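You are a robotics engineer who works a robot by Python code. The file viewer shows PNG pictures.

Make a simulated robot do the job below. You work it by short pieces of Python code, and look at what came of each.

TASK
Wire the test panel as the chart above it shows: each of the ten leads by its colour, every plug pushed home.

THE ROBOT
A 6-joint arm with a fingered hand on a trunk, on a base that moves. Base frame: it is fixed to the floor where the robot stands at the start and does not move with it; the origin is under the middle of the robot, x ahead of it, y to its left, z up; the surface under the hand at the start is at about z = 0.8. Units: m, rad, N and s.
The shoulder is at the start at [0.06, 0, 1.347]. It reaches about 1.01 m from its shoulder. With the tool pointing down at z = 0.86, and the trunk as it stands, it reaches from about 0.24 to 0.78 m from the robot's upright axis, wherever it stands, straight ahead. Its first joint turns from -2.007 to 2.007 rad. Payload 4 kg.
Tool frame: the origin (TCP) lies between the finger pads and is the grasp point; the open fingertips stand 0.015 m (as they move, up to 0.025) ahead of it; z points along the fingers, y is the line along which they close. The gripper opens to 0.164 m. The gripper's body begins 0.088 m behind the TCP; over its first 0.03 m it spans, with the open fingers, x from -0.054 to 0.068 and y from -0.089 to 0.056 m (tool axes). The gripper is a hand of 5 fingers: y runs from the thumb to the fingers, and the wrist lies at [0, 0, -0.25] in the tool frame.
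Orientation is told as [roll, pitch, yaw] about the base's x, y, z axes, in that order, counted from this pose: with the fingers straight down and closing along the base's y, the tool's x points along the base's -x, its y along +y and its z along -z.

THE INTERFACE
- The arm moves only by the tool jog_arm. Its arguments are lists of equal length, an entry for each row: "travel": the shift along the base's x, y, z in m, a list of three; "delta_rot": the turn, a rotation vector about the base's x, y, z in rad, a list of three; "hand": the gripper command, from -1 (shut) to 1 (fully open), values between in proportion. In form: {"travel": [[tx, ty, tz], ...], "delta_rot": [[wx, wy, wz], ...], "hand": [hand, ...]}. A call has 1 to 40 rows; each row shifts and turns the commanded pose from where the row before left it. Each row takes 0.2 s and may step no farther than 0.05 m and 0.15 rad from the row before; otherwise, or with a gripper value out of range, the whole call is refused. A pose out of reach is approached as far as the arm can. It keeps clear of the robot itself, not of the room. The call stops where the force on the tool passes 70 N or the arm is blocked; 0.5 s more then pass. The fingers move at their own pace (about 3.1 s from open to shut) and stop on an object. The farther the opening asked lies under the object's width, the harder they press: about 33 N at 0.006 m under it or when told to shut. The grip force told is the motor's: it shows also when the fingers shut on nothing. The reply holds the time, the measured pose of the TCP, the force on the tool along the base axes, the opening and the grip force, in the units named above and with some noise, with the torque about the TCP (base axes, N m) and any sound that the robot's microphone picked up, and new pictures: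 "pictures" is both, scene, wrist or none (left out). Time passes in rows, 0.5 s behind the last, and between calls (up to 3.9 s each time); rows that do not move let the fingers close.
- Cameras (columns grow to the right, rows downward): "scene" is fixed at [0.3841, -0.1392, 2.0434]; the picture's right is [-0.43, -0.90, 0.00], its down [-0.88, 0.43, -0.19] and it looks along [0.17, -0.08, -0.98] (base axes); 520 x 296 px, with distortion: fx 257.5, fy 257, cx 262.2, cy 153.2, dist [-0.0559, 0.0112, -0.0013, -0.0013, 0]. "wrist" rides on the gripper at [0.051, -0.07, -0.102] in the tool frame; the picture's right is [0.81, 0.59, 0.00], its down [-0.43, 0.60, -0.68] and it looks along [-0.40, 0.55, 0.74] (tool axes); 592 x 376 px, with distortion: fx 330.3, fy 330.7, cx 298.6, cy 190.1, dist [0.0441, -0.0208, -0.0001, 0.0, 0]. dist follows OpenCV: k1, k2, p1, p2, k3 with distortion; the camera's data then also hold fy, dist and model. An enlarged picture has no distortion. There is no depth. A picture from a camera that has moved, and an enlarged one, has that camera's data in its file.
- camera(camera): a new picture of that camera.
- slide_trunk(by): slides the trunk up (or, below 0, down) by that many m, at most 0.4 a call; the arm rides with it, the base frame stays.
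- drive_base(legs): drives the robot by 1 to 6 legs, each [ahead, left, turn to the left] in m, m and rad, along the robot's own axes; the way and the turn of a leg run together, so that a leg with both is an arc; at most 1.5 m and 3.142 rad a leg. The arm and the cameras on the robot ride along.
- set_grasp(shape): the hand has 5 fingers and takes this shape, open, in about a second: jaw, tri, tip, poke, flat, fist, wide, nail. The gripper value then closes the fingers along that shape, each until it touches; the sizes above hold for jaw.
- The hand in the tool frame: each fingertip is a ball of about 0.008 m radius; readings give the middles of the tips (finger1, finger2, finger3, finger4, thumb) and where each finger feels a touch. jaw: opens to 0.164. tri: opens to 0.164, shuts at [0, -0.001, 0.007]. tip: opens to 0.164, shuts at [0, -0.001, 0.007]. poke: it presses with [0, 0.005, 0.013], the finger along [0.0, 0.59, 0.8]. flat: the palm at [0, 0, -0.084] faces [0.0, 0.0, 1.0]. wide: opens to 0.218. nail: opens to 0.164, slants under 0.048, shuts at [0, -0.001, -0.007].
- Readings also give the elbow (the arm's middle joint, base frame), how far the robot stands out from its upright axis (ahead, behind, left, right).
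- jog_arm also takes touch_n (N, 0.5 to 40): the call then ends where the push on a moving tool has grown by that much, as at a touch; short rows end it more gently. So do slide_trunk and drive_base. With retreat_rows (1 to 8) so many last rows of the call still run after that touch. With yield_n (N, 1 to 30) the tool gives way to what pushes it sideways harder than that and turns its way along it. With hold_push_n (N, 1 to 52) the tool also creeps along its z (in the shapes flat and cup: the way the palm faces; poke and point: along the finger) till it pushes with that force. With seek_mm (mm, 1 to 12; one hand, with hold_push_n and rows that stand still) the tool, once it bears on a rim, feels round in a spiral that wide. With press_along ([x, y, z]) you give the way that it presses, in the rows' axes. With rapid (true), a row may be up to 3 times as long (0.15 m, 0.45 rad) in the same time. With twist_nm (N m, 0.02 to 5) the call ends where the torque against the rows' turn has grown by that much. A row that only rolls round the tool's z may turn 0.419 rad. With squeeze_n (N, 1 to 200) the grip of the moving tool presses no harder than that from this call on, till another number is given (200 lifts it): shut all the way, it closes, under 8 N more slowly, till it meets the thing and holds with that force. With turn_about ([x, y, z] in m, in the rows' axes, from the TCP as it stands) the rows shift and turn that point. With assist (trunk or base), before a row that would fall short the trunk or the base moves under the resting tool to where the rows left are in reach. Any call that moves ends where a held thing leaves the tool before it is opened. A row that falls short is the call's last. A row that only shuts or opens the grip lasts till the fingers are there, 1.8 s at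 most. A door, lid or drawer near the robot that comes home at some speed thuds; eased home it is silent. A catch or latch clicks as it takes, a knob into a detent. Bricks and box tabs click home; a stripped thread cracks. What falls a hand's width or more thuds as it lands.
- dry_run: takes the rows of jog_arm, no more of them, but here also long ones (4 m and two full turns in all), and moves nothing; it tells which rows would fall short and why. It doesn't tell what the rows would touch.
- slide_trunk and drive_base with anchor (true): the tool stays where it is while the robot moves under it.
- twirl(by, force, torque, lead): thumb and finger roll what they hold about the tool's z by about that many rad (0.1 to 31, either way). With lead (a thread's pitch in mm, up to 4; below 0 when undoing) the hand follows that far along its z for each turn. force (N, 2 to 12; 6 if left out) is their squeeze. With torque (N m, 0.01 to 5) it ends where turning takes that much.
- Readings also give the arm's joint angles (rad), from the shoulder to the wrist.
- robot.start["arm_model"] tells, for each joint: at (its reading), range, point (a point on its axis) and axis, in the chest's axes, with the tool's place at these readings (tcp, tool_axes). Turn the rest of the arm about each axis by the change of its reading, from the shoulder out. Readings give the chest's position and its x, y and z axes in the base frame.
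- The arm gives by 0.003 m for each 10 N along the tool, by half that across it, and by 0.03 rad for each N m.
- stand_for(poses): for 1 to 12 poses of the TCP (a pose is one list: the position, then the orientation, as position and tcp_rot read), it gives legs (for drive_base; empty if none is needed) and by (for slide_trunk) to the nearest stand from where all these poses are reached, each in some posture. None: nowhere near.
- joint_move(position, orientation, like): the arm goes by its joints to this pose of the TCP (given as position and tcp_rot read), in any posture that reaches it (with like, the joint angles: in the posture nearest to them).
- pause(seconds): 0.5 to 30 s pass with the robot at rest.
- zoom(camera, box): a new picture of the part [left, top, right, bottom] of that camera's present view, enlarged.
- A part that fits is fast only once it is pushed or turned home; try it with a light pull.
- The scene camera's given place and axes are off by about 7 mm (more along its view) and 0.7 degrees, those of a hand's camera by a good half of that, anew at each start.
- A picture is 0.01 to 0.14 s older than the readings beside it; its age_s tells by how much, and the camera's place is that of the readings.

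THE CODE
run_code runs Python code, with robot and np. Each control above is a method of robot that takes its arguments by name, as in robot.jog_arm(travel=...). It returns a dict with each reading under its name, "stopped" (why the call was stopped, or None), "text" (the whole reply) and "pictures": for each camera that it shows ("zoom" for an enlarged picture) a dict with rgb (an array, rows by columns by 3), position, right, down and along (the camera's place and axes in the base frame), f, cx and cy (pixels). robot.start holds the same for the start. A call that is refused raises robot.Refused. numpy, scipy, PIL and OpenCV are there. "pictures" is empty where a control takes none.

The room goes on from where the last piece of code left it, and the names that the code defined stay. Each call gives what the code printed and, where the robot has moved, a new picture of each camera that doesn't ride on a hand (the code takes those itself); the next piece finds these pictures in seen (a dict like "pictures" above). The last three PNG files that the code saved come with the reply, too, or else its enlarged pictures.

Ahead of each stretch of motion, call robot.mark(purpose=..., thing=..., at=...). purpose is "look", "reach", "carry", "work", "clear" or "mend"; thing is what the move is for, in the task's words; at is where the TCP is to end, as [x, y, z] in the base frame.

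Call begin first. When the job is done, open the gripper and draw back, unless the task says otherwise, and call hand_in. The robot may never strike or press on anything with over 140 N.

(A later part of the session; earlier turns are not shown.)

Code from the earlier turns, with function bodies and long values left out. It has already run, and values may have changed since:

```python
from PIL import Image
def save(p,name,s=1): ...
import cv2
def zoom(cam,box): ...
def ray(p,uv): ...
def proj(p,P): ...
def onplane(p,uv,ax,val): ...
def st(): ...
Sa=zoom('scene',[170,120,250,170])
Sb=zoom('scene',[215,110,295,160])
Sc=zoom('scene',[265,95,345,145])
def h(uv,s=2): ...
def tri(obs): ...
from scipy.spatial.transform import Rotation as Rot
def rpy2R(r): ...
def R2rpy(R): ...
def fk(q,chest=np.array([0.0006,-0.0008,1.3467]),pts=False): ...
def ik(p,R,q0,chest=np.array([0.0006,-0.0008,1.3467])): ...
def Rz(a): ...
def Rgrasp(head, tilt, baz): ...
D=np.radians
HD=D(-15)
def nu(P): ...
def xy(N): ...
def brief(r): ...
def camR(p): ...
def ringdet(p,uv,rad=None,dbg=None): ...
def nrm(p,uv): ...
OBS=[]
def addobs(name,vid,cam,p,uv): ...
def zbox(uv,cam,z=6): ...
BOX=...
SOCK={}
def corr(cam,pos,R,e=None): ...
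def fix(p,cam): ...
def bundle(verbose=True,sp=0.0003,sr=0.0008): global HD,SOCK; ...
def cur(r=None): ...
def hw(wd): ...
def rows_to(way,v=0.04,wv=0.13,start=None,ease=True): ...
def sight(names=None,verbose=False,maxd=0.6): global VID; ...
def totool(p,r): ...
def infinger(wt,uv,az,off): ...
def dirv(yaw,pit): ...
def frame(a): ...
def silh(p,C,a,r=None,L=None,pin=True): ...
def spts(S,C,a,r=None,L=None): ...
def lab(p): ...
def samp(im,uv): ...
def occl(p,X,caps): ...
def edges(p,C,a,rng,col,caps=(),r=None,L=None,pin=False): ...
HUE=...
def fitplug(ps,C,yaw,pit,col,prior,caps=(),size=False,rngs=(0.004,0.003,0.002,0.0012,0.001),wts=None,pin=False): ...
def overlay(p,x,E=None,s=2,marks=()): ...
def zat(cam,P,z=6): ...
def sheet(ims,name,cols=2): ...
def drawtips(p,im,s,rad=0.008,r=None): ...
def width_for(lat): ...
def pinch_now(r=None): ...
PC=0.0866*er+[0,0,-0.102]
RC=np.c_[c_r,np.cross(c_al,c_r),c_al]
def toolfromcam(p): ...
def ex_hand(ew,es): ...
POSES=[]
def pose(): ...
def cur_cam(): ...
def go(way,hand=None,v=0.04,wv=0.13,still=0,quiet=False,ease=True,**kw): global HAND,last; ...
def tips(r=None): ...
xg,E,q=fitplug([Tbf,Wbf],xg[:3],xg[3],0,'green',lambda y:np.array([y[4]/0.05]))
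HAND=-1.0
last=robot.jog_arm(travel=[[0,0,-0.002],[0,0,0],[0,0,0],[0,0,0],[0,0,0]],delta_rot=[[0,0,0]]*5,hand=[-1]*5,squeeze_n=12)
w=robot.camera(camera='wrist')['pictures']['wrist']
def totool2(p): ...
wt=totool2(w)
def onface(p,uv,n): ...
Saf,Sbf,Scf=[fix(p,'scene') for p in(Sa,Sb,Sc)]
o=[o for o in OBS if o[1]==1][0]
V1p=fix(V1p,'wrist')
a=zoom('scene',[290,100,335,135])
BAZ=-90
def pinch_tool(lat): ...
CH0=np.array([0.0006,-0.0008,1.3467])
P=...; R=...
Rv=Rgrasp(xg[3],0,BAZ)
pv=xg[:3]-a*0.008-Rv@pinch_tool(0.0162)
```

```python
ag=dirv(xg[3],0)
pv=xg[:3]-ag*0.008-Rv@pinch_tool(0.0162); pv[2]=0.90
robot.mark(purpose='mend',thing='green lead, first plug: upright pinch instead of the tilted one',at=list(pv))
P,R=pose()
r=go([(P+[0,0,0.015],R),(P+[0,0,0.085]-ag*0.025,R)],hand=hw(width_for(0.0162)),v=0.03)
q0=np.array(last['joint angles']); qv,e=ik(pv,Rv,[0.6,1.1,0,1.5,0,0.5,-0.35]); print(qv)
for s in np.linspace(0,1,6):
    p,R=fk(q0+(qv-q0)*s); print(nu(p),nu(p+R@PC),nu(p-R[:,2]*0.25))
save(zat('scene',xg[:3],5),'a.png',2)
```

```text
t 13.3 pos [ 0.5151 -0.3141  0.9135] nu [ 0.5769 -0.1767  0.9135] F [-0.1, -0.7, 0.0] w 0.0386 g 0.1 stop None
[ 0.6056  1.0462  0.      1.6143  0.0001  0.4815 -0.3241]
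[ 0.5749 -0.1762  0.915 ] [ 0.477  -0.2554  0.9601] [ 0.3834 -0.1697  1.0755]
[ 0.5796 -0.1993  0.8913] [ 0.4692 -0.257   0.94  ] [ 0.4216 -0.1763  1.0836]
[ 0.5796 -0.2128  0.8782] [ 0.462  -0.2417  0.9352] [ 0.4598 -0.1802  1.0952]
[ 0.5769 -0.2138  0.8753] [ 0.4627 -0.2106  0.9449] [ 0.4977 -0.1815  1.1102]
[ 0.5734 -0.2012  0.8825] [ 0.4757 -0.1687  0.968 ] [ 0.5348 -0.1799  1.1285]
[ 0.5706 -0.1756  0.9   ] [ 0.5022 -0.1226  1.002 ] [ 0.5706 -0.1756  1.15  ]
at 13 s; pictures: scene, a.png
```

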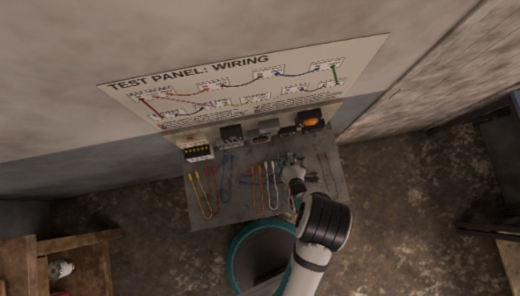

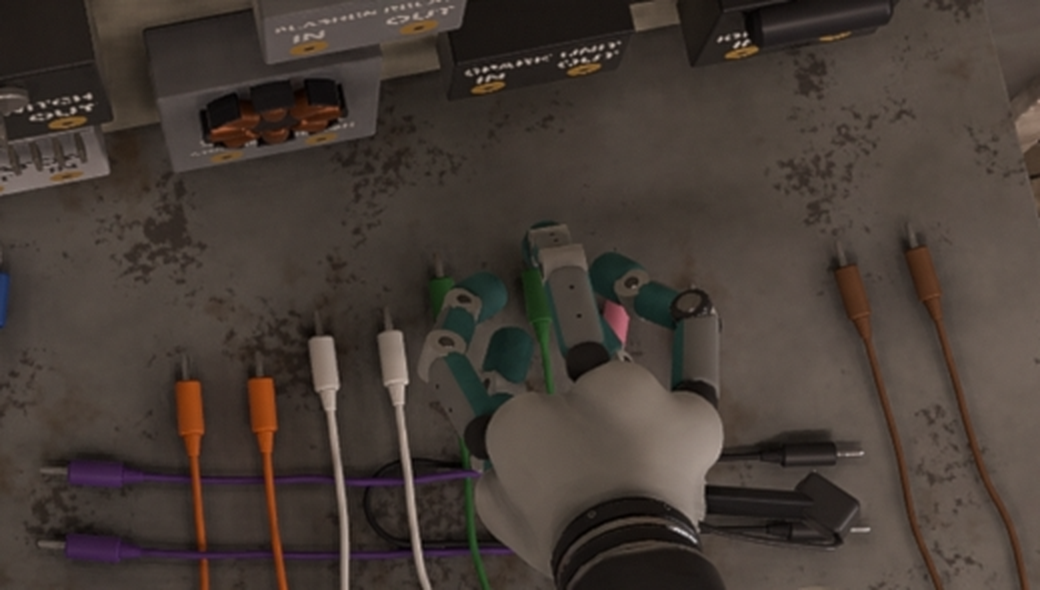

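```python
last=robot.joint_move(position=list(pv),orientation=list(R2rpy(Rv)),like=list(qv)); brief(last); print(last['joint angles'])
pose()
last=robot.slide_trunk(by=-0.4,anchor=True); print(last['text'])
w=sight(verbose=True); bundle(1); wf=fix(w,'wrist')
Image.fromarray(drawtips(wf,overlay(wf,xg,None,2),2)).save('a.png')
for P,R,P2,R2,t in {p[4]:p for p in POSES}.values(): print(t,np.round(R.T@(P-P2)*1000,2),np.round((P-P2)*1000,2),np.round(Rot.from_matrix(R@R2.T).as_rotvec()*1000,1))
```

```text
t 16.1 pos [ 0.5095 -0.311   0.8994] nu [ 0.5707 -0.1751  0.8994] F [-0.3, 0.1, -0.3] w 0.0386 g 0.2 stop None
[0.607, 1.04, 0.0, 1.621, 0.002, 0.483, -0.325]
time_s: 22.5
position: [0.5106, -0.3111, 0.9012]
tcp_rot: [-0.003, 0.002, -1.849]
contact_force: [0.2, 0.5, 0.2]
ft_torque: [0.0, 0.01, 0.04]
width: 0.0386
grasp_force: 0.1
shape: jaw
fingertips: [[0.0261, -0.0085, 0.0063], [0.016, 0.0227, 0.006], [-0.0162, 0.0227, 0.0068], [-0.0263, -0.0091, 0.0075], [0.0006, -0.0265, 0.0067]]
joint angles: [0.606, 0.349, 0.0, 1.607, 0.002, 1.187, -0.325]
elbow: [0.1863, -0.0875, 1.2684]
trunk travel left (down, up): [-0.475, 0.515]
robot x, y, heading: [-0.0009, 0.0006, -0.001]
stands out: [0.578, 0.308, 0.308, 0.374]
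chest position: [0.0018, -0.0003, 0.9502]
chest axes: [[1.0, 0.0, -0.0012], [0.0, 1.0, 0.0002], [0.0012, -0.0002, 1.0]]
rej staP {'c': array([338.2004, 179.5126]), 'ax': array([75.3554, 81.8939]), 'res': np.float64(0.2847249633304605), 'd': np.float64(41.53799196353699)}
rej spaI {'c': array([288.6437, 204.5821]), 'ax': array([44.2075, 86.155 ]), 'res': np.float64(0.19060674775973857), 'd': np.float64(17.454940533278066)}
sighted [('spaO', np.float64(2.1)), ('coilI', np.float64(2.3)), ('coilE', np.float64(1.7))]
wrist [-3.0783  4.2067 -6.0612 -1.896  -1.2377 -2.1314] +- [0.2044 0.5028 0.6984 1.1072 1.2282 1.334 ]
scene [-7.7703  0.6617 11.3176 -1.5357 -6.5903 -4.7205] +- [4.4568 3.2566 2.5559 2.7327 3.6786 1.6245]
head -14.381790917771925 0.13644156666358445 rms 0.2796995486604877
7.2 [ 1.7  -0.56 -0.03] [-1.22 -0.73 -1.1 ] [-1.4 -1.5  1.3]
8.3 [0.95 0.56 0.58] [-0.17  0.31 -1.19] [ 1.4 -0.2  3.3]
9.8 [-0.37 -0.41 -0.22] [ 0.05 -0.3   0.51] [-1.6  1.7 -1.7]
11.2 [-0.42 -0.58 -0.12] [ 0.15 -0.48  0.52] [-0.3  0.9  0.7]
16.1 [-0.3  -0.43  1.36] [-0.5  -0.16 -1.36] [0.8 0.3 1.6]
22.5 [ 1.   -1.67  1.02] [-1.33  1.43 -1.02] [-1.9 -1.3 -3.2]
at 22 s; pictures: scene, a.png
```

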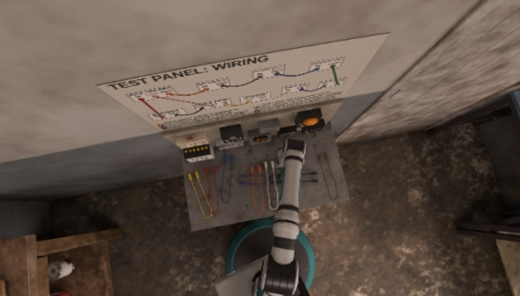

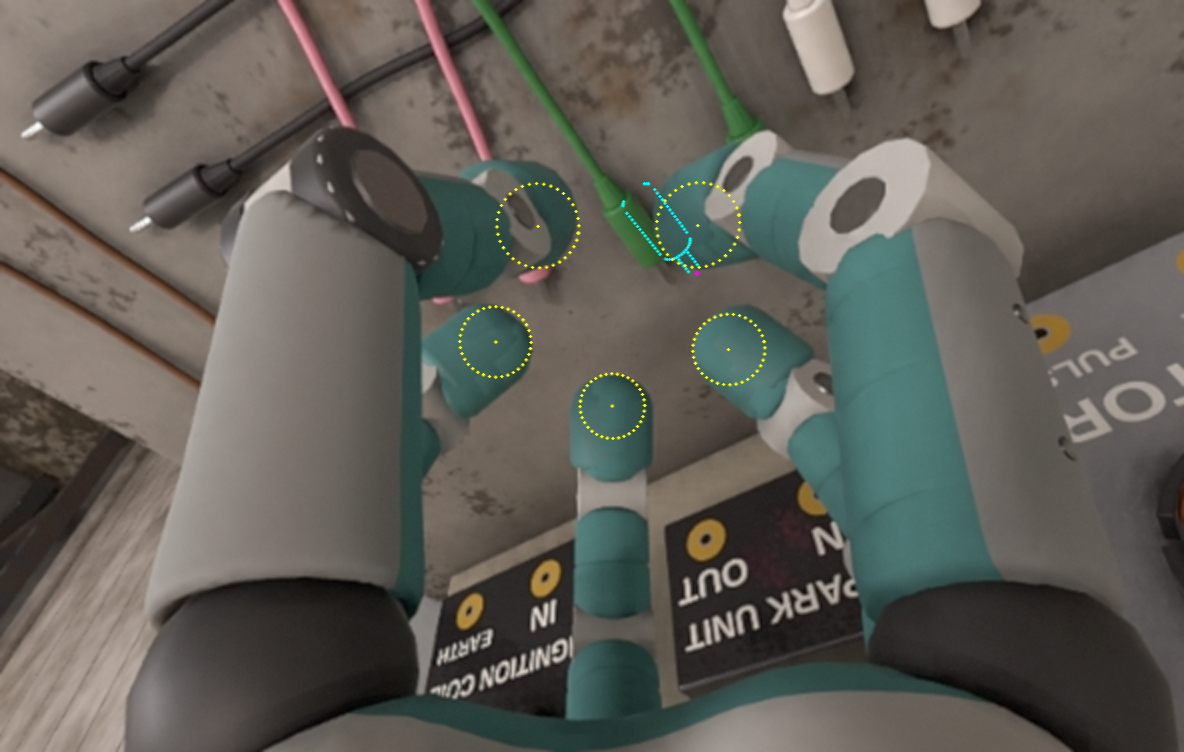

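```python
def caps_hand():
    """spheres approximating the fingers, for occlusion"""
    P,R=pose(); out=[]
    for T,az in zip(np.array(last['fingertips']),(-18,54,126,198,270)):
        e=np.array([np.cos(D(az)),np.sin(D(az)),0]); r_=T@e; k=np.array([0,0,1.])
        pts=[e*r_+k*0.0065,e*(r_+0.017)+k*-0.0105,e*(0.0585+(r_-0.028)*0.75)+k*-0.040,e*0.044+k*-0.09]
        if az==270: pts[1]=e*(r_+0.012)+k*-0.012
        for A,B,rad in zip(pts[:-1],pts[1:],(0.0100,0.0105,0.012)):
            for t in np.linspace(0,1,7): out.append((P+R@(A+(B-A)*t),rad))
    return out
ZT=0.8062
def tprior(y): return np.array([(y[2]-ZT+0.0125*y[4])/0.0003,(y[4]+0.02)/0.04])
bundle(2)
C0=onplane(wf,h((635,230)),2,ZT)[0]; z=zat('wrist',C0,3.5)
xg,E,q=fitplug([z],C0,xg[3],0,'green',tprior,caps=caps_hand()); print(nu(xg[:3]),np.degrees(xg[3:5]),q)
Image.fromarray(overlay(z,xg,E[0],2)).save('a.png')
```

```text
wrist [-3.0783  4.2067 -6.0612 -1.896  -1.2377 -2.1314] +- [0.2044 0.5028 0.6984 1.1072 1.2282 1.334 ]
scene [-7.7703  0.6617 11.3176 -1.5357 -6.5903 -4.7205] +- [4.4568 3.2566 2.5559 2.7327 3.6786 1.6245]
head -14.381790923314407 0.13644156666211316 rms 0.279699549306456
bat+ [0.6607 0.2378 0.8443] [0.6738 1.9372 0.7303]
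bat- [0.6607 0.1915 0.8443] [0.6738 1.7833 0.7303]
regE [0.6908 0.1045 0.8583] [0.5771 1.7958 0.6263]
regO [0.6908 0.0663 0.8583] [0.5771 1.7129 0.6263]
regI [0.6908 0.0283 0.8583] [0.5771 1.6374 0.6263]
staC [ 0.6889 -0.0478  0.8442] [0.5743 1.6625 0.5527]
staP [ 0.6889 -0.0937  0.8442] [0.5743 1.596  0.5527]
spaI [ 0.693  -0.1746  0.8662] [0.6739 1.6262 0.5361]
spaO [ 0.693  -0.2209  0.8662] [0.6739 1.5995 0.5361]
coilI [ 0.6888 -0.298   0.8563] [0.7649 1.6488 0.5355]
coilE [ 0.6888 -0.3439  0.8563] [0.7649 1.7273 0.5355]
fusI [0.6889 0.2381 1.0161] [0.8358 1.8832 0.7658]
fusC [0.6889 0.2    1.0161] [0.8358 1.823  0.7658]
fusO [0.6889 0.1621 1.0161] [0.8358 1.7673 0.7658]
keyI [0.6791 0.063  1.0013] [0.6631 1.6586 0.5579]
keyO [0.6791 0.0167 1.0013] [0.6631 1.6063 0.5579]
flaI [ 0.6872 -0.0873  1.0163] [0.7731 1.5943 0.5496]
flaO [ 0.6872 -0.1336  1.0163] [0.7731 1.5153 0.5496]
lampI [ 0.6871 -0.248   1.0015] [1.0537 1.5772 1.0427]
lampE [ 0.6871 -0.3     1.0015] [ 1.0537 50.      1.0427]
0 [-0.13  0.08 -0.13 -0.36 -0.77 -0.21]
1 [ 0.05 -0.23  0.1   0.61 -0.01  0.16]
2 [ 0.5   0.24  0.03 -0.49  1.76 -0.32]
3 [-0.28  0.03 -0.02 -0.06 -0.5   0.02]
4 [-0.1   0.    0.    0.16 -0.12  0.28]
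[ 0.5992 -0.1835  0.8066] [-18.9185  -2.1747] (34, 0.03216975213029651)
at 22 s; pictures: a.png
```

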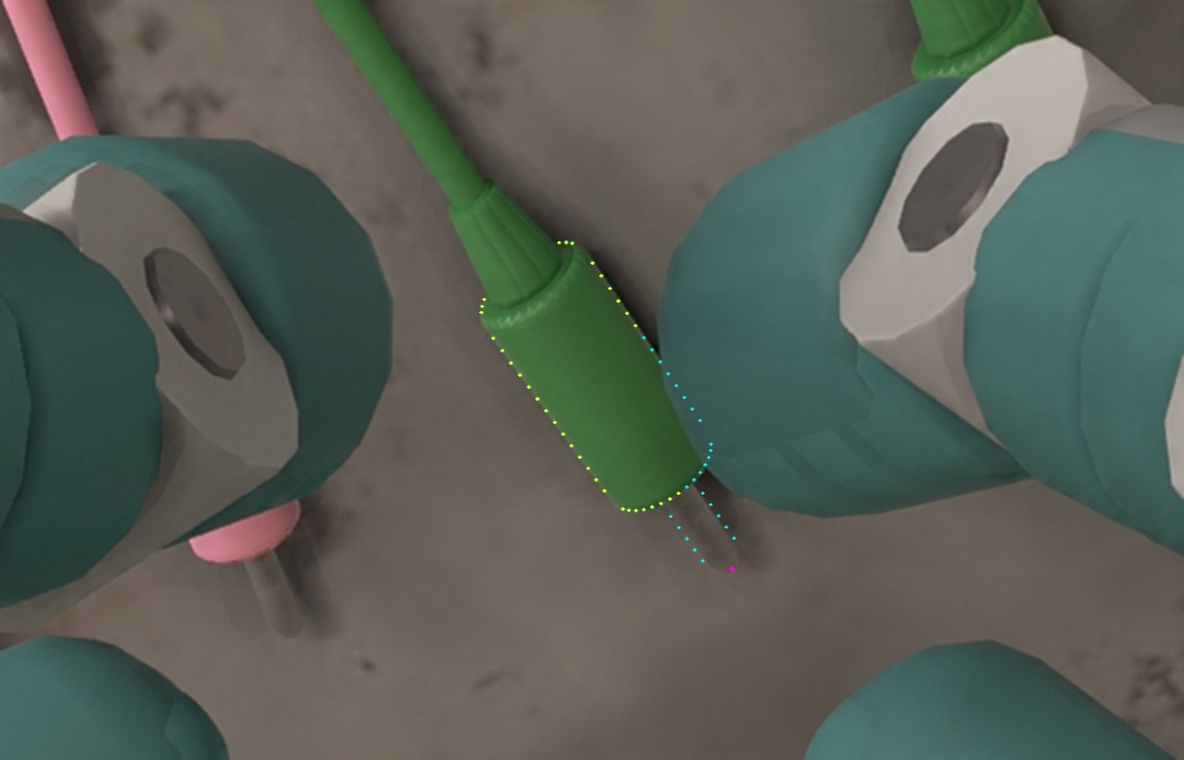

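```python
def pinch_now():
    T=tips(); return (T[1]+T[2])/2, np.linalg.norm(T[1]-T[2])/2
ag=dirv(xg[3],0); lft=frame(ag)[0]
Rv=Rgrasp(xg[3]-D(8),0,BAZ)
tcp=xg[:3]-ag*0.007-Rv@pinch_tool(0.0162); tcp[2]=0.815
robot.mark(purpose='reach',thing='green lead, first plug',at=list(tcp))
r=go([(tcp+[0,0,0.03],Rv),(tcp+[0,0,0.009],Rv)],v=0.025); print((pose()[0]-tcp)*1000)
r=go([(tcp+[0,0,-0.002],Rv)],v=0.003,touch_n=3.0,ease=False); print(r['text']); pn=pinch_now(); print('pinch',pn,(pn[0]-xg[:3])@ag,(pn[0]-xg[:3])@lft)
w=robot.camera(camera='wrist')['pictures']['wrist']; wf=fix(w,'wrist')
Image.fromarray(drawtips(wf,overlay(wf,xg,None,2),2)).save('a.png')
```

```text
t 23.8 pos [ 0.5074 -0.317   0.8239] nu [ 0.5702 -0.181   0.8239] F [-0.7, 0.1, -0.6] w 0.0386 g 0.1 stop None
[ 0.722  -0.2177  7.3618]
t 25.4 pos [ 0.5079 -0.3142  0.8163] nu [ 0.57   -0.1782  0.8163] F [0.1, 0.2, 0.7] w 0.039 g 0.0 stop stopped in row 4: the force on the tool changed by as much as was asked; the commanded pose now lies on the row's line, as far along as the tool got
time_s: 25.4
position: [0.5079, -0.3142, 0.8163]
tcp_rot: [-0.002, 0.0, -2.045]
contact_force: [0.1, 0.2, 0.7]
ft_torque: [-0.03, -0.02, 0.01]
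width: 0.039
grasp_force: 0.0
shape: jaw
fingertips: [[0.0258, -0.0092, 0.0067], [0.016, 0.0227, 0.006], [-0.0162, 0.0227, 0.0068], [-0.0263, -0.0082, 0.0067], [0.0006, -0.0265, 0.0067]]
joint angles: [0.613, 0.438, 0.0, 1.703, 0.0, 1.0, -0.138]
elbow: [0.2083, -0.1053, 1.2503]
joints allow a turn about the tool's z of: [3.142, -2.793]
trunk travel left (down, up): [-0.478, 0.512]
robot x, y, heading: [-0.0009, 0.0006, -0.001]
stands out: [0.578, 0.308, 0.308, 0.38]
chest position: [0.0018, -0.0004, 0.9501]
chest axes: [[1.0, 0.0, -0.0012], [0.0, 1.0, 0.0003], [0.0012, -0.0003, 1.0]]
stopped in row 4: the force on the tool changed by as much as was asked; the commanded pose now lies on the row's line, as far along as the tool got
pinch (array([ 0.5284, -0.3244,  0.8081]), np.float64(0.016104315112880224)) -0.006826500869924843 1.8421290404103975e-05
at 25 s; pictures: scene, a.png
```

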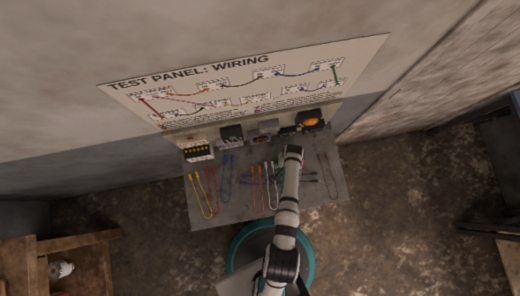

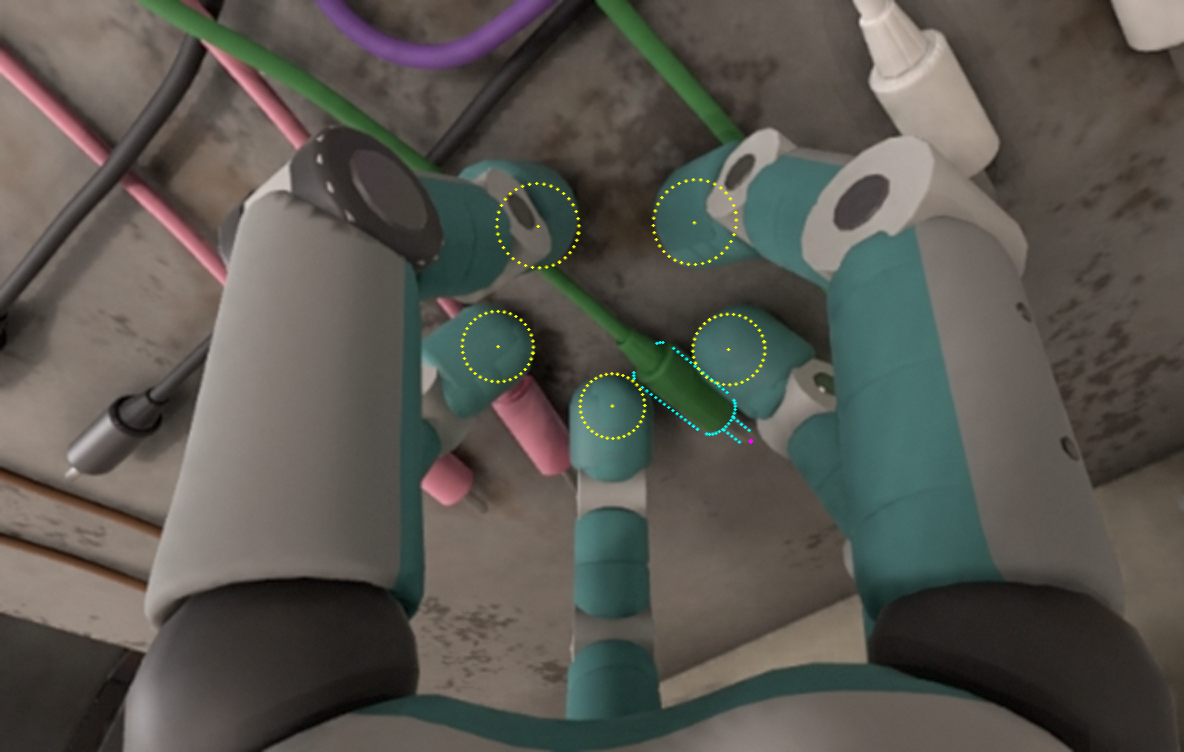

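```python
def grip(wd,n=3,**kw):
    global last,HAND
    HAND=hw(wd)
    last=robot.jog_arm(travel=[[0,0,0]]*n,delta_rot=[[0,0,0]]*n,hand=[HAND]*n,**kw); return last
def fing():
    t=np.array(last['fingertips']); print('r',np.round(np.hypot(t[:,0],t[:,1])*1000,1),'z',np.round(t[:,2]*1000,1),'gap',round(np.linalg.norm(t[1]-t[2])*1000,1),'w',last['width'],'g',last['grasp_force'],'touch',last.get('touch'))
robot.mark(purpose='reach',thing='green lead, first plug',at=list(pose()[0]))
r=grip(0.020,2,squeeze_n=20); brief(r); fing()
w=robot.camera(camera='wrist')['pictures']['wrist']; wf=fix(w,'wrist')
z=zat('wrist',xg[:3],2.5)
Image.fromarray(drawtips(z,overlay(z,xg,None,2),2)).save('a.png')
```

```text
t 26.9 pos [ 0.5077 -0.314   0.8168] nu [ 0.5698 -0.1781  0.8168] F [-0.3, 0.2, 0.4] w 0.0202 g 0.1 stop None
r [18.2 17.5 18.2 18.  19.8] z [5.4 7.3 7.3 6.4 7.1] gap 21.8 w 0.0202 g 0.1 touch [None, [0.0054, 0.0179, 0.0094], [-0.0049, 0.0159, 0.009], None, None]
at 27 s; pictures: scene, a.png
```

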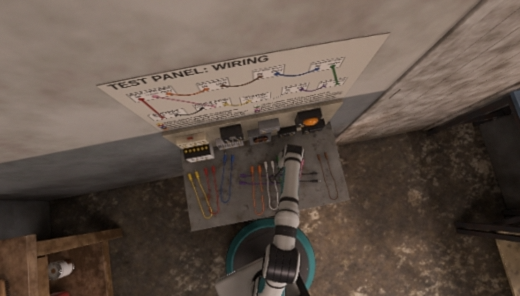

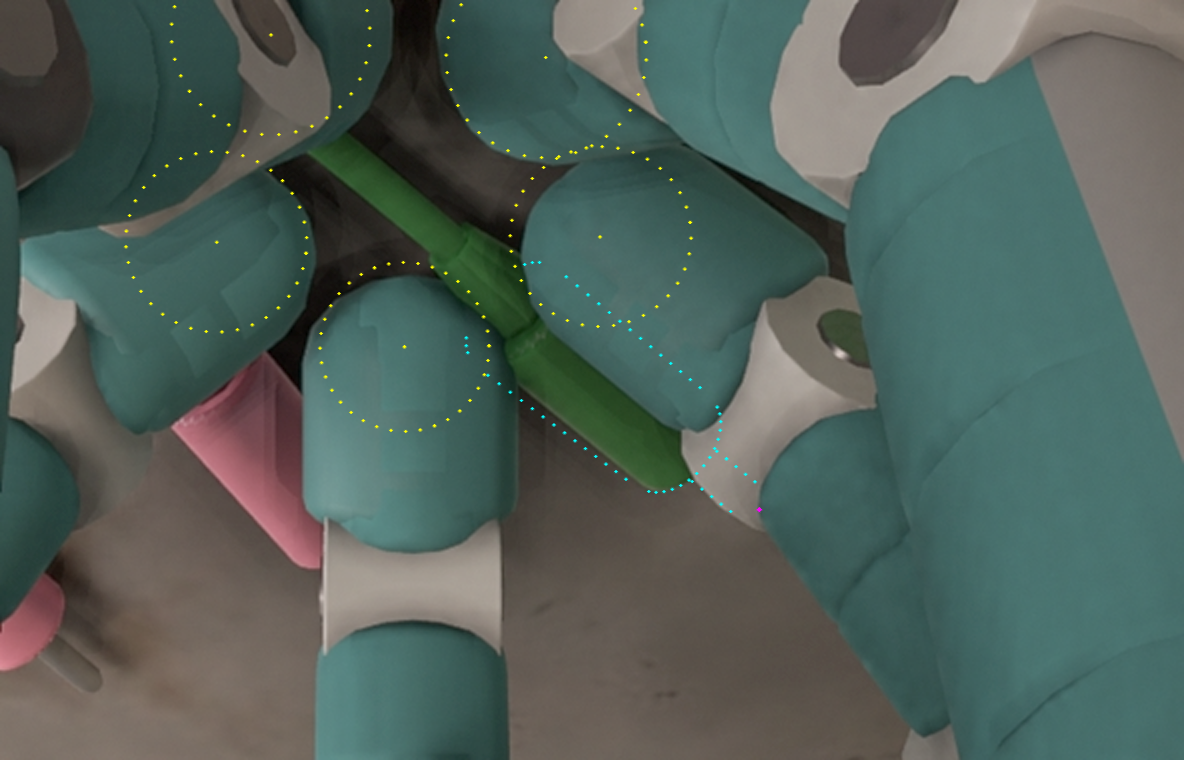

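```python
P,R=pose()
robot.mark(purpose='mend',thing='green lead, first plug: pinch farther forward',at=list(P+ag*0.007))
r=grip(0.036,1); fing()
r=go([(P+ag*0.007,R)],v=0.008)
w=robot.camera(camera='wrist')['pictures']['wrist']; z=zat('wrist',xg[:3],2.5)
x1,E,q=fitplug([z],xg[:3],xg[3],0,'green',tprior,caps=caps_hand()); print(nu(x1[:3]),np.degrees(x1[3:5]),q)
P,R=pose(); print('plug in tool',R.T@(x1[:3]-P),R.T@dirv(*x1[3:5]))
i1=drawtips(z,overlay(z,x1,E[0],1),1)
r=grip(0.020,1,squeeze_n=20); brief(r); fing()
z=zat('wrist',xg[:3],2.5)
x2,E,q=fitplug([z],x1[:3],x1[3],0,'green',tprior,caps=caps_hand()); print(nu(x2[:3]),np.degrees(x2[3:5]),q)
P,R=pose(); print('plug in tool',R.T@(x2[:3]-P),R.T@dirv(*x2[3:5]))
Image.fromarray(i1).save('a.png')
Image.fromarray(drawtips(z,overlay(z,x2,E[0],2),2)).save('b.png')
```

```text
r [25.7 28.3 27.5 26.1 26.2] z [6.9 7.2 7.5 5.6 7.2] gap 31.5 w 0.0366 g 0.0 touch None
t 29.3 pos [ 0.5137 -0.3177  0.8175] nu [ 0.5765 -0.1802  0.8175] F [-0.5, -0.5, 0.3] w 0.0359 g 0.0 stop None
[ 0.6013 -0.1848  0.8066] [-21.4667  -4.2122] (35, 0.05916954603095267)
plug in tool [-0.0002  0.0255  0.0082] [0.0996 0.9924 0.0725]
t 30.8 pos [ 0.514  -0.3168  0.8158] nu [ 0.5766 -0.1792  0.8158] F [-0.4, 0.0, 2.5] w 0.0195 g 0.1 stop None
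r [12.1 15.5 16.3 12.5 16. ] z [4.4 5.1 6.4 3.9 5.6] gap 22.1 w 0.0195 g 0.1 touch [None, [0.007, 0.0104, 0.0088], [-0.0041, 0.0108, 0.0082], None, None]
[ 0.6016 -0.182   0.8065] [-16.7626  -1.1479] (9, 0.1431300322503901)
plug in tool [0.0024 0.0259 0.0107] [0.1811 0.9833 0.0205]
at 31 s; pictures: scene, a.png, b.png
```

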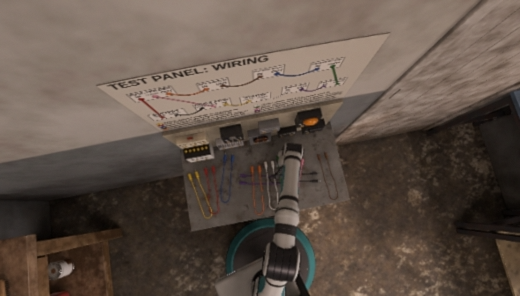

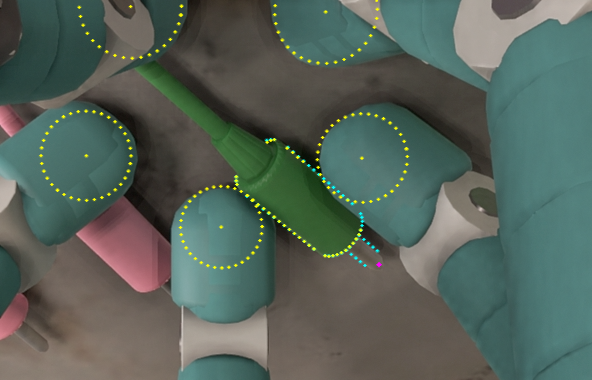

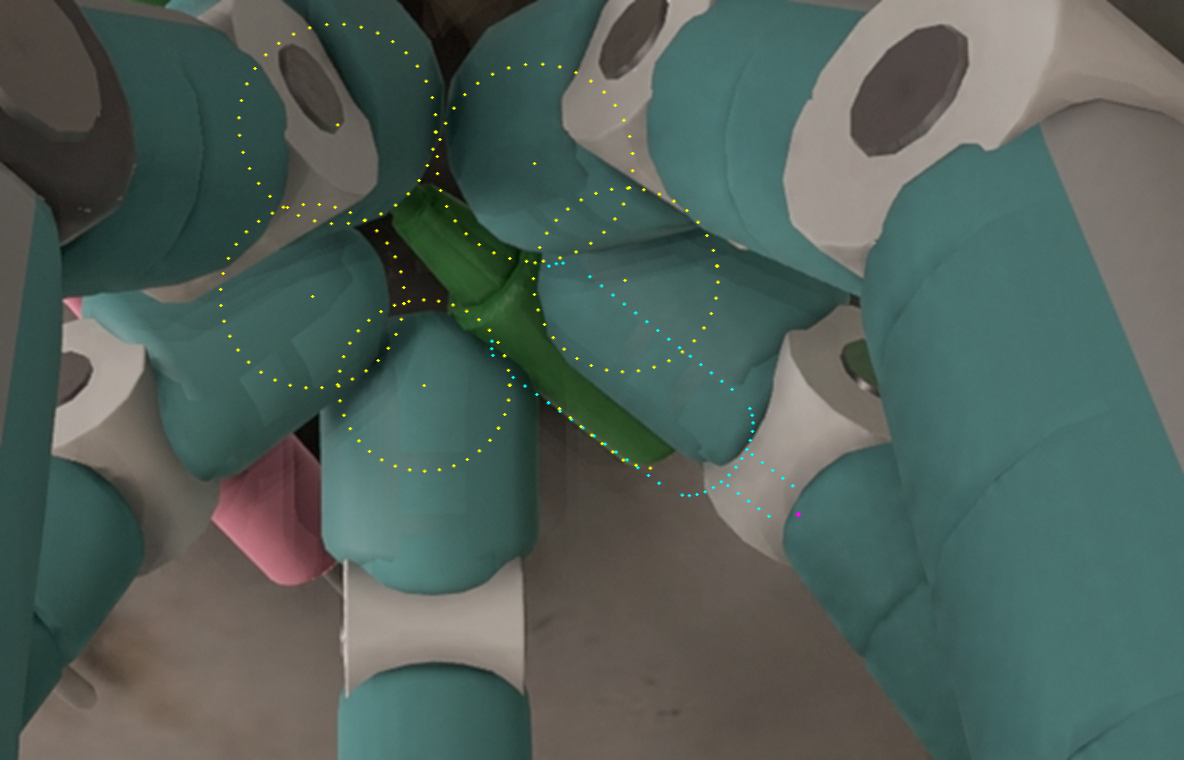

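```python
print(last['text'])
last=robot.pause(seconds=0.5); print(last['text']); fing()
z=zat('wrist',xg[:3],2.5)
Image.fromarray(drawtips(z,overlay(z,None,None,2),2)).save('b.png')
```

```text
time_s: 30.8
position: [0.514, -0.3168, 0.8158]
tcp_rot: [0.0, 0.0, -2.045]
contact_force: [-0.4, 0.0, 2.5]
mean force: [0.01, 0.05, 0.22]
ft_torque: [0.02, 0.0, -0.01]
width: 0.0195
grasp_force: 0.1
shape: jaw
fingertips: [[0.0113, -0.0042, 0.0044], [0.0108, 0.0111, 0.0051], [-0.0113, 0.0118, 0.0064], [-0.0118, -0.0042, 0.0039], [0.0, -0.016, 0.0056]]
touch: [-, [0.007, 0.0104, 0.0088], [-0.0041, 0.0108, 0.0082], -, -]
joint angles: [0.611, 0.452, 0.0, 1.679, 0.0, 1.011, -0.136]
elbow: [0.2154, -0.1079, 1.2498]
joints allow a turn about the tool's z of: [3.142, -2.793]
trunk travel left (down, up): [-0.478, 0.512]
robot x, y, heading: [-0.0009, 0.0006, -0.001]
stands out: [0.575, 0.308, 0.308, 0.376]
chest position: [0.0018, -0.0003, 0.9502]
chest axes: [[1.0, 0.0, -0.0012], [0.0, 1.0, 0.0002], [0.0012, -0.0002, 1.0]]
time_s: 31.7
position: [0.5139, -0.3166, 0.816]
tcp_rot: [0.0, 0.0, -2.045]
contact_force: [-0.7, 0.2, 2.4]
mean force: [-1.3, 0.68, 2.1]
ft_torque: [-0.03, -0.02, 0.0]
width: 0.0191
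grasp_force: 0.1
shape: jaw
fingertips: [[0.0166, -0.0055, 0.0065], [0.0111, 0.015, 0.0068], [-0.0116, 0.0162, 0.0073], [-0.0168, -0.0059, 0.0067], [-0.0005, -0.0197, 0.0087]]
touch: [-, [0.0049, 0.0162, 0.0093], [-0.0051, 0.0153, 0.0095], -, -]
joint angles: [0.611, 0.452, 0.0, 1.679, 0.0, 1.011, -0.136]
elbow: [0.2154, -0.1079, 1.2498]
trunk travel left (down, up): [-0.478, 0.512]
robot x, y, heading: [-0.0009, 0.0006, -0.001]
stands out: [0.577, 0.308, 0.308, 0.377]
chest position: [0.0016, -0.0002, 0.9502]
chest axes: [[1.0, 0.0, -0.001], [0.0, 1.0, 0.0001], [0.001, -0.0001, 1.0]]
r [17.5 18.7 19.9 17.8 19.7] z [6.5 6.8 7.3 6.7 8.7] gap 22.7 w 0.0191 g 0.1 touch [None, [0.0049, 0.0162, 0.0093], [-0.0051, 0.0153, 0.0095], None, None]
at 32 s; pictures: scene, b.png
```

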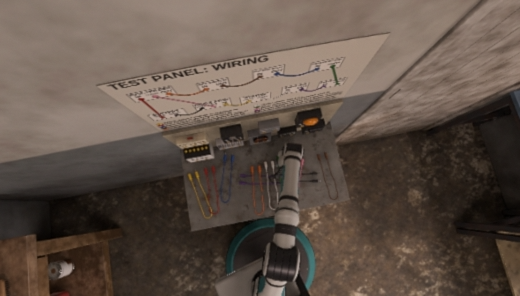

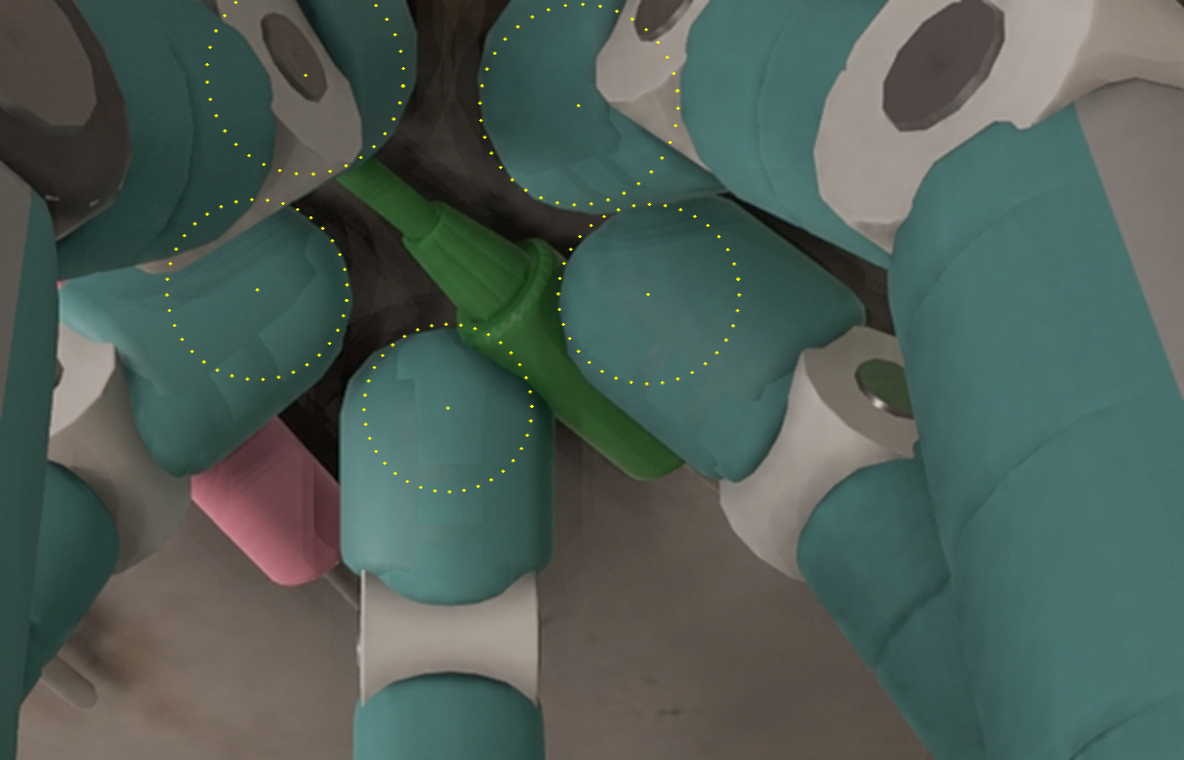

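```python
robot.mark(purpose='carry',thing='green lead, first plug, to ignition coil EARTH',at=list(SOCK['coilE']-xy([0.045,0,0])))
r=grip(0.013,2); fing()
P,R=pose()
R2=Rgrasp(HD-D(8),D(12),BAZ)
r=go([(P+[0,0,0.012],R),(P+xy([0.0,-0.02,0.04]),R2)],v=0.015,wv=0.07,still=1); fing()
P,R=pose(); pn=pinch_now()[0]
z=zat('wrist',pn+R[:,1]*0.008,2.5); zs=zat('scene',pn,6)
Image.fromarray(drawtips(z,overlay(z,None,None,2),2)).save('a.png')
Image.fromarray(drawtips(zs,overlay(zs,None,None,2),2)).save('b.png')
```

```text
r [ 6.5 13.4 12.2  8.3 11.7] z [1.9 4.7 4.6 3.2 4.6] gap 18.9 w 0.015 g 12.5 touch [None, [0.0064, 0.007, 0.0063], [-0.0053, 0.0073, 0.0056], None, None]
t 34.4 pos [ 0.5113 -0.3304  0.8475] nu [ 0.5773 -0.193   0.8475] F [-0.3, 0.0, 0.1] w 0.0128 g 0.1 stop stopped in row 6: the held thing left the tool; the commanded pose is now the measured one
r [14.6 16.2 15.5 14.1 14.8] z [5.8 6.7 7.1 6.  7.1] gap 20.6 w 0.0128 g 0.1 touch [None, [0.0049, 0.0126, 0.0126], [-0.0055, 0.0115, 0.0131], None, None]
at 35 s; pictures: scene, a.png, b.png
```

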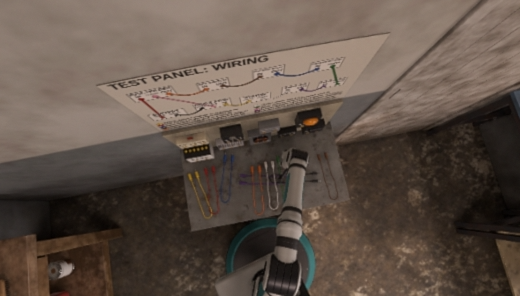

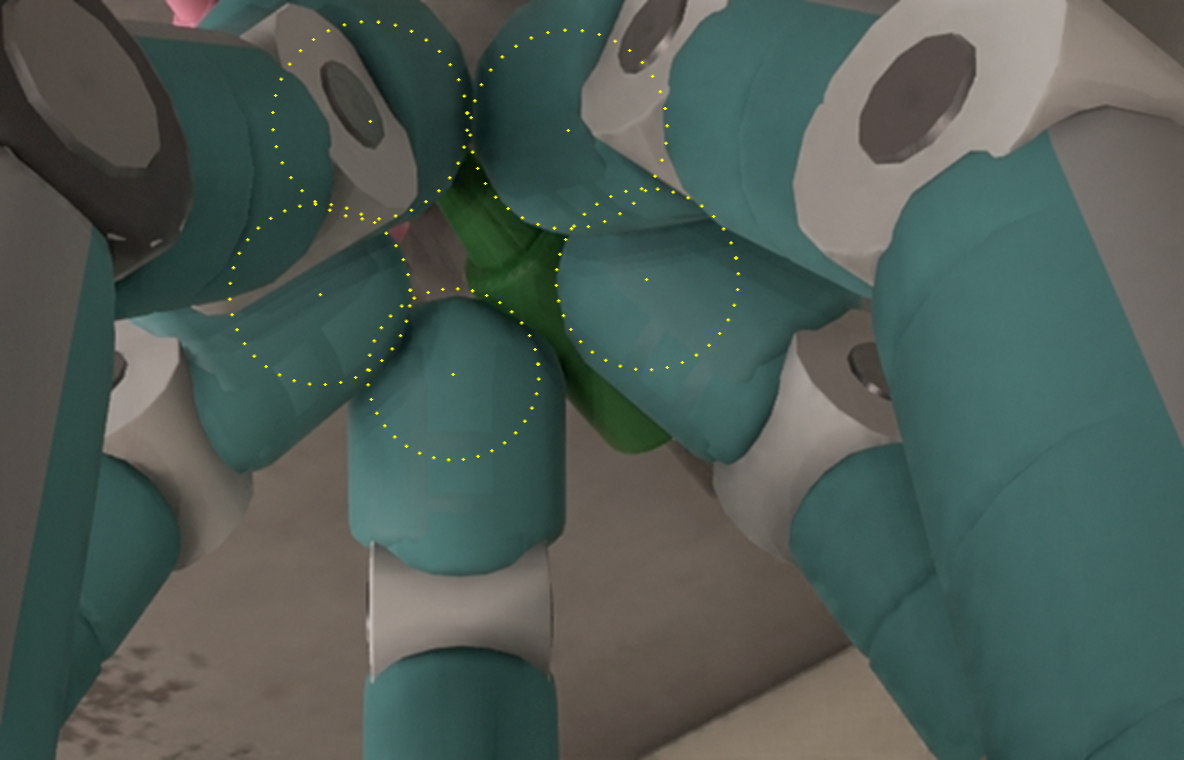

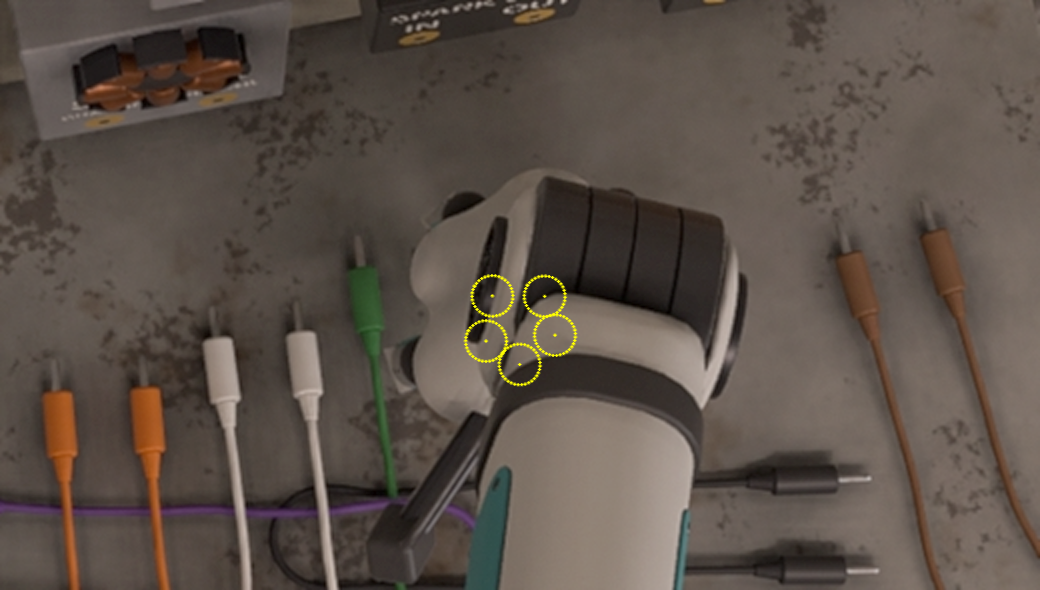

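```python
print(last['text'])
def maskpts(p,col):
    L=lab(p); ch=np.linalg.norm(L[...,1:],axis=-1)
    return (L[...,1:]@HUE[col]>0.9*ch)&(ch>9)
P,R=pose()
z=zat('wrist',pn+R[:,1]*0.008,3.5); zt=dict(z); zt['position']=R.T@(z['position']-P)
for k in('right','down','along'): zt[k]=R.T@z[k]
im=overlay(z,None,None,2)
def drawplug(im,p,C,a,s,c):
    S=silh(p,C,a); pts=list(spts(S,C,a)); e1,e2=frame(a)
    for t in np.linspace(0,2*np.pi,24): pts.append(C-a*0.0125+0.0043*(np.cos(t)*e1+np.sin(t)*e2)); pts.append(C-a*0.0235+0.0028*(np.cos(t)*e1+np.sin(t)*e2))
    for q in proj(p,pts+[C+a*0.027]): cv2.circle(im,tuple(np.round(((q+0.5)*s-0.5)*16).astype(int).tolist()),20,c,-1,cv2.LINE_AA,4)
for zz,pt,c in((0.017,-15,(255,255,0)),(0.011,0,(0,255,255))):
    a_=dirv(D(86),D(pt)); drawplug(im,zt,np.array([0,0.012,zz])+a_*0.008,a_,2,c)
Image.fromarray(im).save('a.png')
w=robot.camera(camera='wrist')['pictures']['wrist']; save(w,'b.png',2)
```

```text
time_s: 34.4
position: [0.5113, -0.3304, 0.8475]
tcp_rot: [0.142, 0.0, -1.988]
contact_force: [-0.3, 0.0, 0.1]
ft_torque: [0.03, 0.0, -0.02]
width: 0.0128
grasp_force: 0.1
shape: jaw
fingertips: [[0.0136, -0.0053, 0.0058], [0.0105, 0.0124, 0.0067], [-0.0101, 0.0118, 0.0071], [-0.0136, -0.0036, 0.006], [0.0005, -0.0148, 0.0071]]
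touch: [-, [0.0049, 0.0126, 0.0126], [-0.0055, 0.0115, 0.0131], -, -]
joint angles: [0.648, 0.344, 0.0, 1.763, 0.042, 0.895, -0.255]
elbow: [0.1851, -0.096, 1.2695]
joints allow a turn about the tool's z of: [3.142, -2.618]
trunk travel left (down, up): [-0.477, 0.513]
robot x, y, heading: [-0.0008, 0.0006, -0.001]
stands out: [0.565, 0.308, 0.308, 0.384]
chest position: [0.0021, -0.0004, 0.9501]
chest axes: [[1.0, 0.0, -0.0014], [0.0, 1.0, 0.0003], [0.0014, -0.0003, 1.0]]
stopped in row 6: the held thing left the tool; the commanded pose is now the measured one
at 35 s; pictures: a.png, b.png
```

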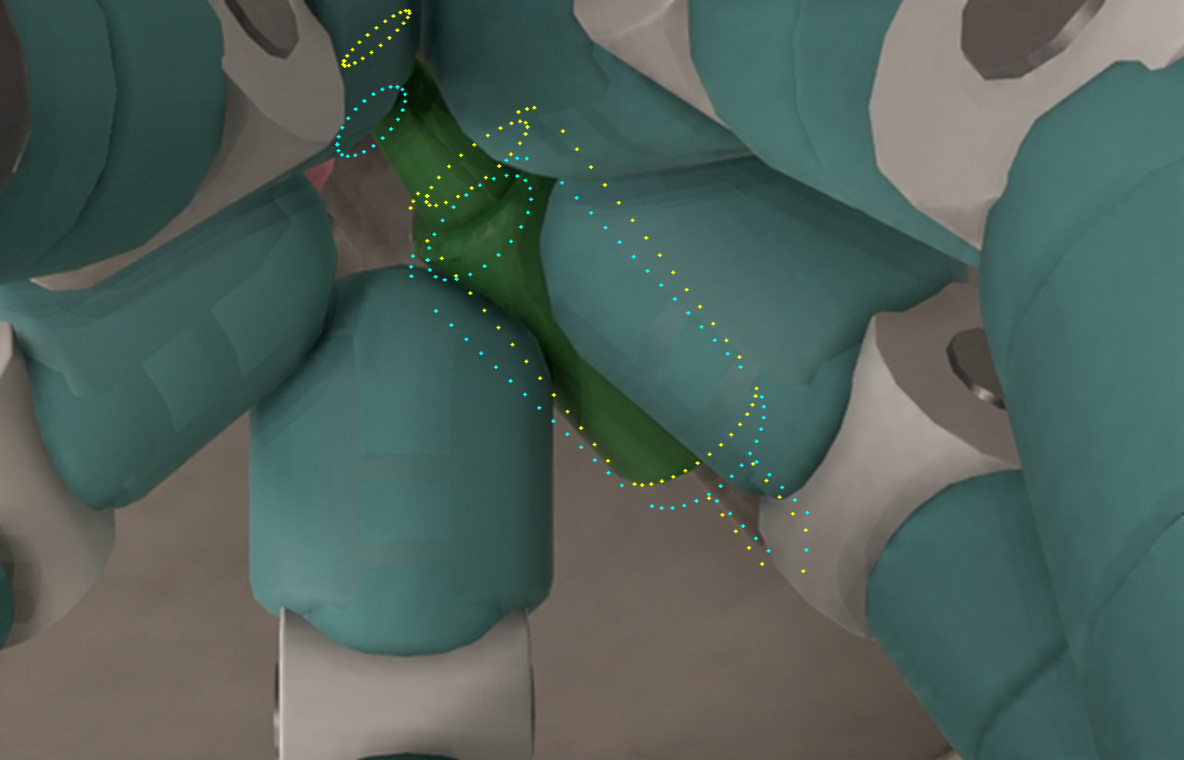

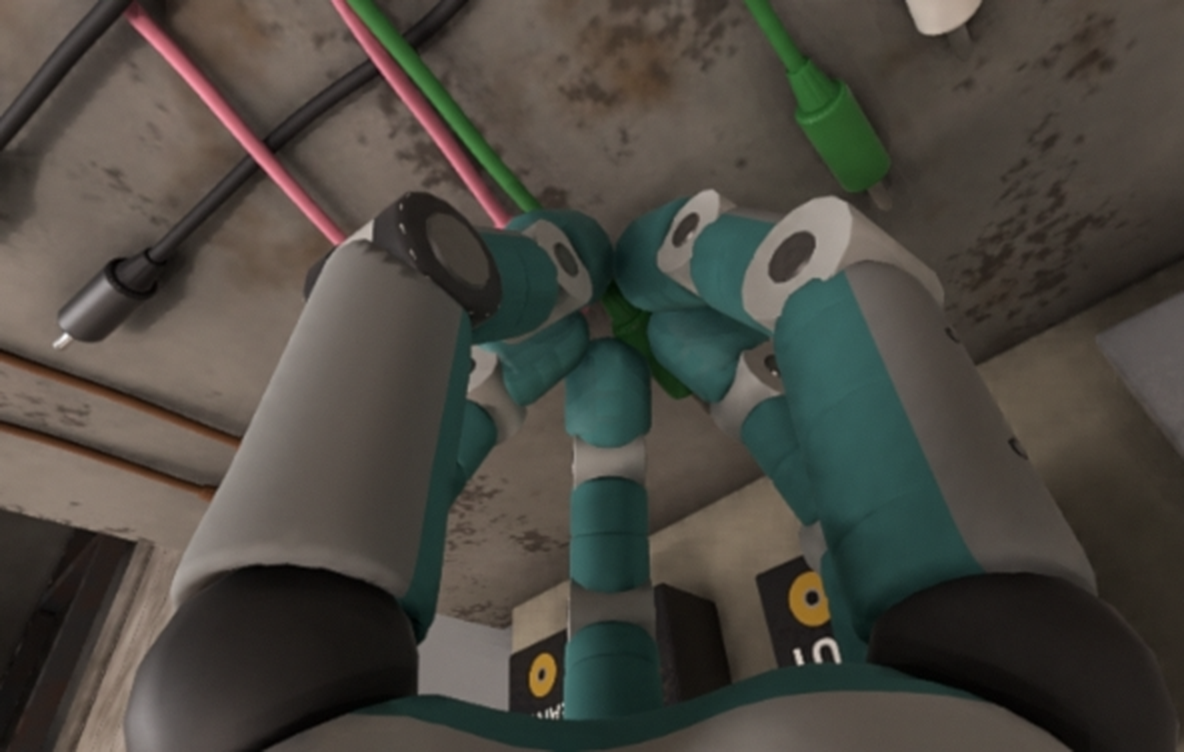

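```python
P,R=pose(); Rv2=Rgrasp(HD-D(8),0,BAZ)
t0=xy([0.583,-0.186,0.8235])
robot.mark(purpose='mend',thing='green lead, first plug: seat it in the pinch',at=list(t0-[0,0,0.008]))
r=go([(t0,Rv2)],v=0.015,wv=0.07); fing()
r=go([(t0-[0,0,0.013],Rv2)],v=0.003,touch_n=10,ease=False); fing()
z=zat('wrist',pinch_now()[0]+Rv2[:,1]*0.008,2.5); i1=drawtips(z,overlay(z,None,None,1),1)
P,R=pose()
robot.mark(purpose='carry',thing='green lead, first plug, to ignition coil EARTH',at=list(SOCK['coilE']-xy([0.045,0,0])))
r=go([(P+[0,0,0.01],Rv2),(P+xy([0.0,-0.02,0.035]),Rv2)],v=0.012); fing()
z=zat('wrist',pinch_now()[0]+Rv2[:,1]*0.008,2.5); i2=drawtips(z,overlay(z,None,None,1),1)
sheet([i1,i2],'a.png')
```

```text
t 35.8 pos [ 0.518  -0.3267  0.8243] nu [ 0.5829 -0.1878  0.8243] F [-0.2, 0.4, 0.1] w 0.0127 g 0.2 stop None
r [14.6 16.2 15.5 14.1 14.8] z [5.8 6.7 7.1 6.  7.1] gap 20.6 w 0.0127 g 0.2 touch [None, [0.0045, 0.0132, 0.0155], [-0.0044, 0.013, 0.015], None, None]
t 37.6 pos [ 0.5188 -0.3255  0.8191] nu [ 0.5834 -0.1864  0.8191] F [-1.2, 0.3, 4.3] w 0.0128 g 0.1 stop stopped in row 5: the force on the tool changed by as much as was asked; the commanded pose now lies on the row's line, as far along as the tool got
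r [14.6 14.7 15.5 14.1 14.8] z [5.8 7.  7.1 6.  7.1] gap 19.9 w 0.0128 g 0.1 touch [None, [0.0049, 0.0126, 0.0118], [-0.0053, 0.0116, 0.0124], None, None]
t 39.3 pos [ 0.5145 -0.3469  0.8537] nu [ 0.5845 -0.2082  0.8537] F [-1.3, -0.6, 0.1] w 0.0135 g 0.1 stop None
r [14.6 17.1 15.5 14.1 14.8] z [5.8 7.5 7.1 6.  7.1] gap 20.9 w 0.0135 g 0.1 touch [None, [0.005, 0.0137, 0.0133], [-0.0047, 0.013, 0.013], None, None]
at 39 s; pictures: scene, a.png
```

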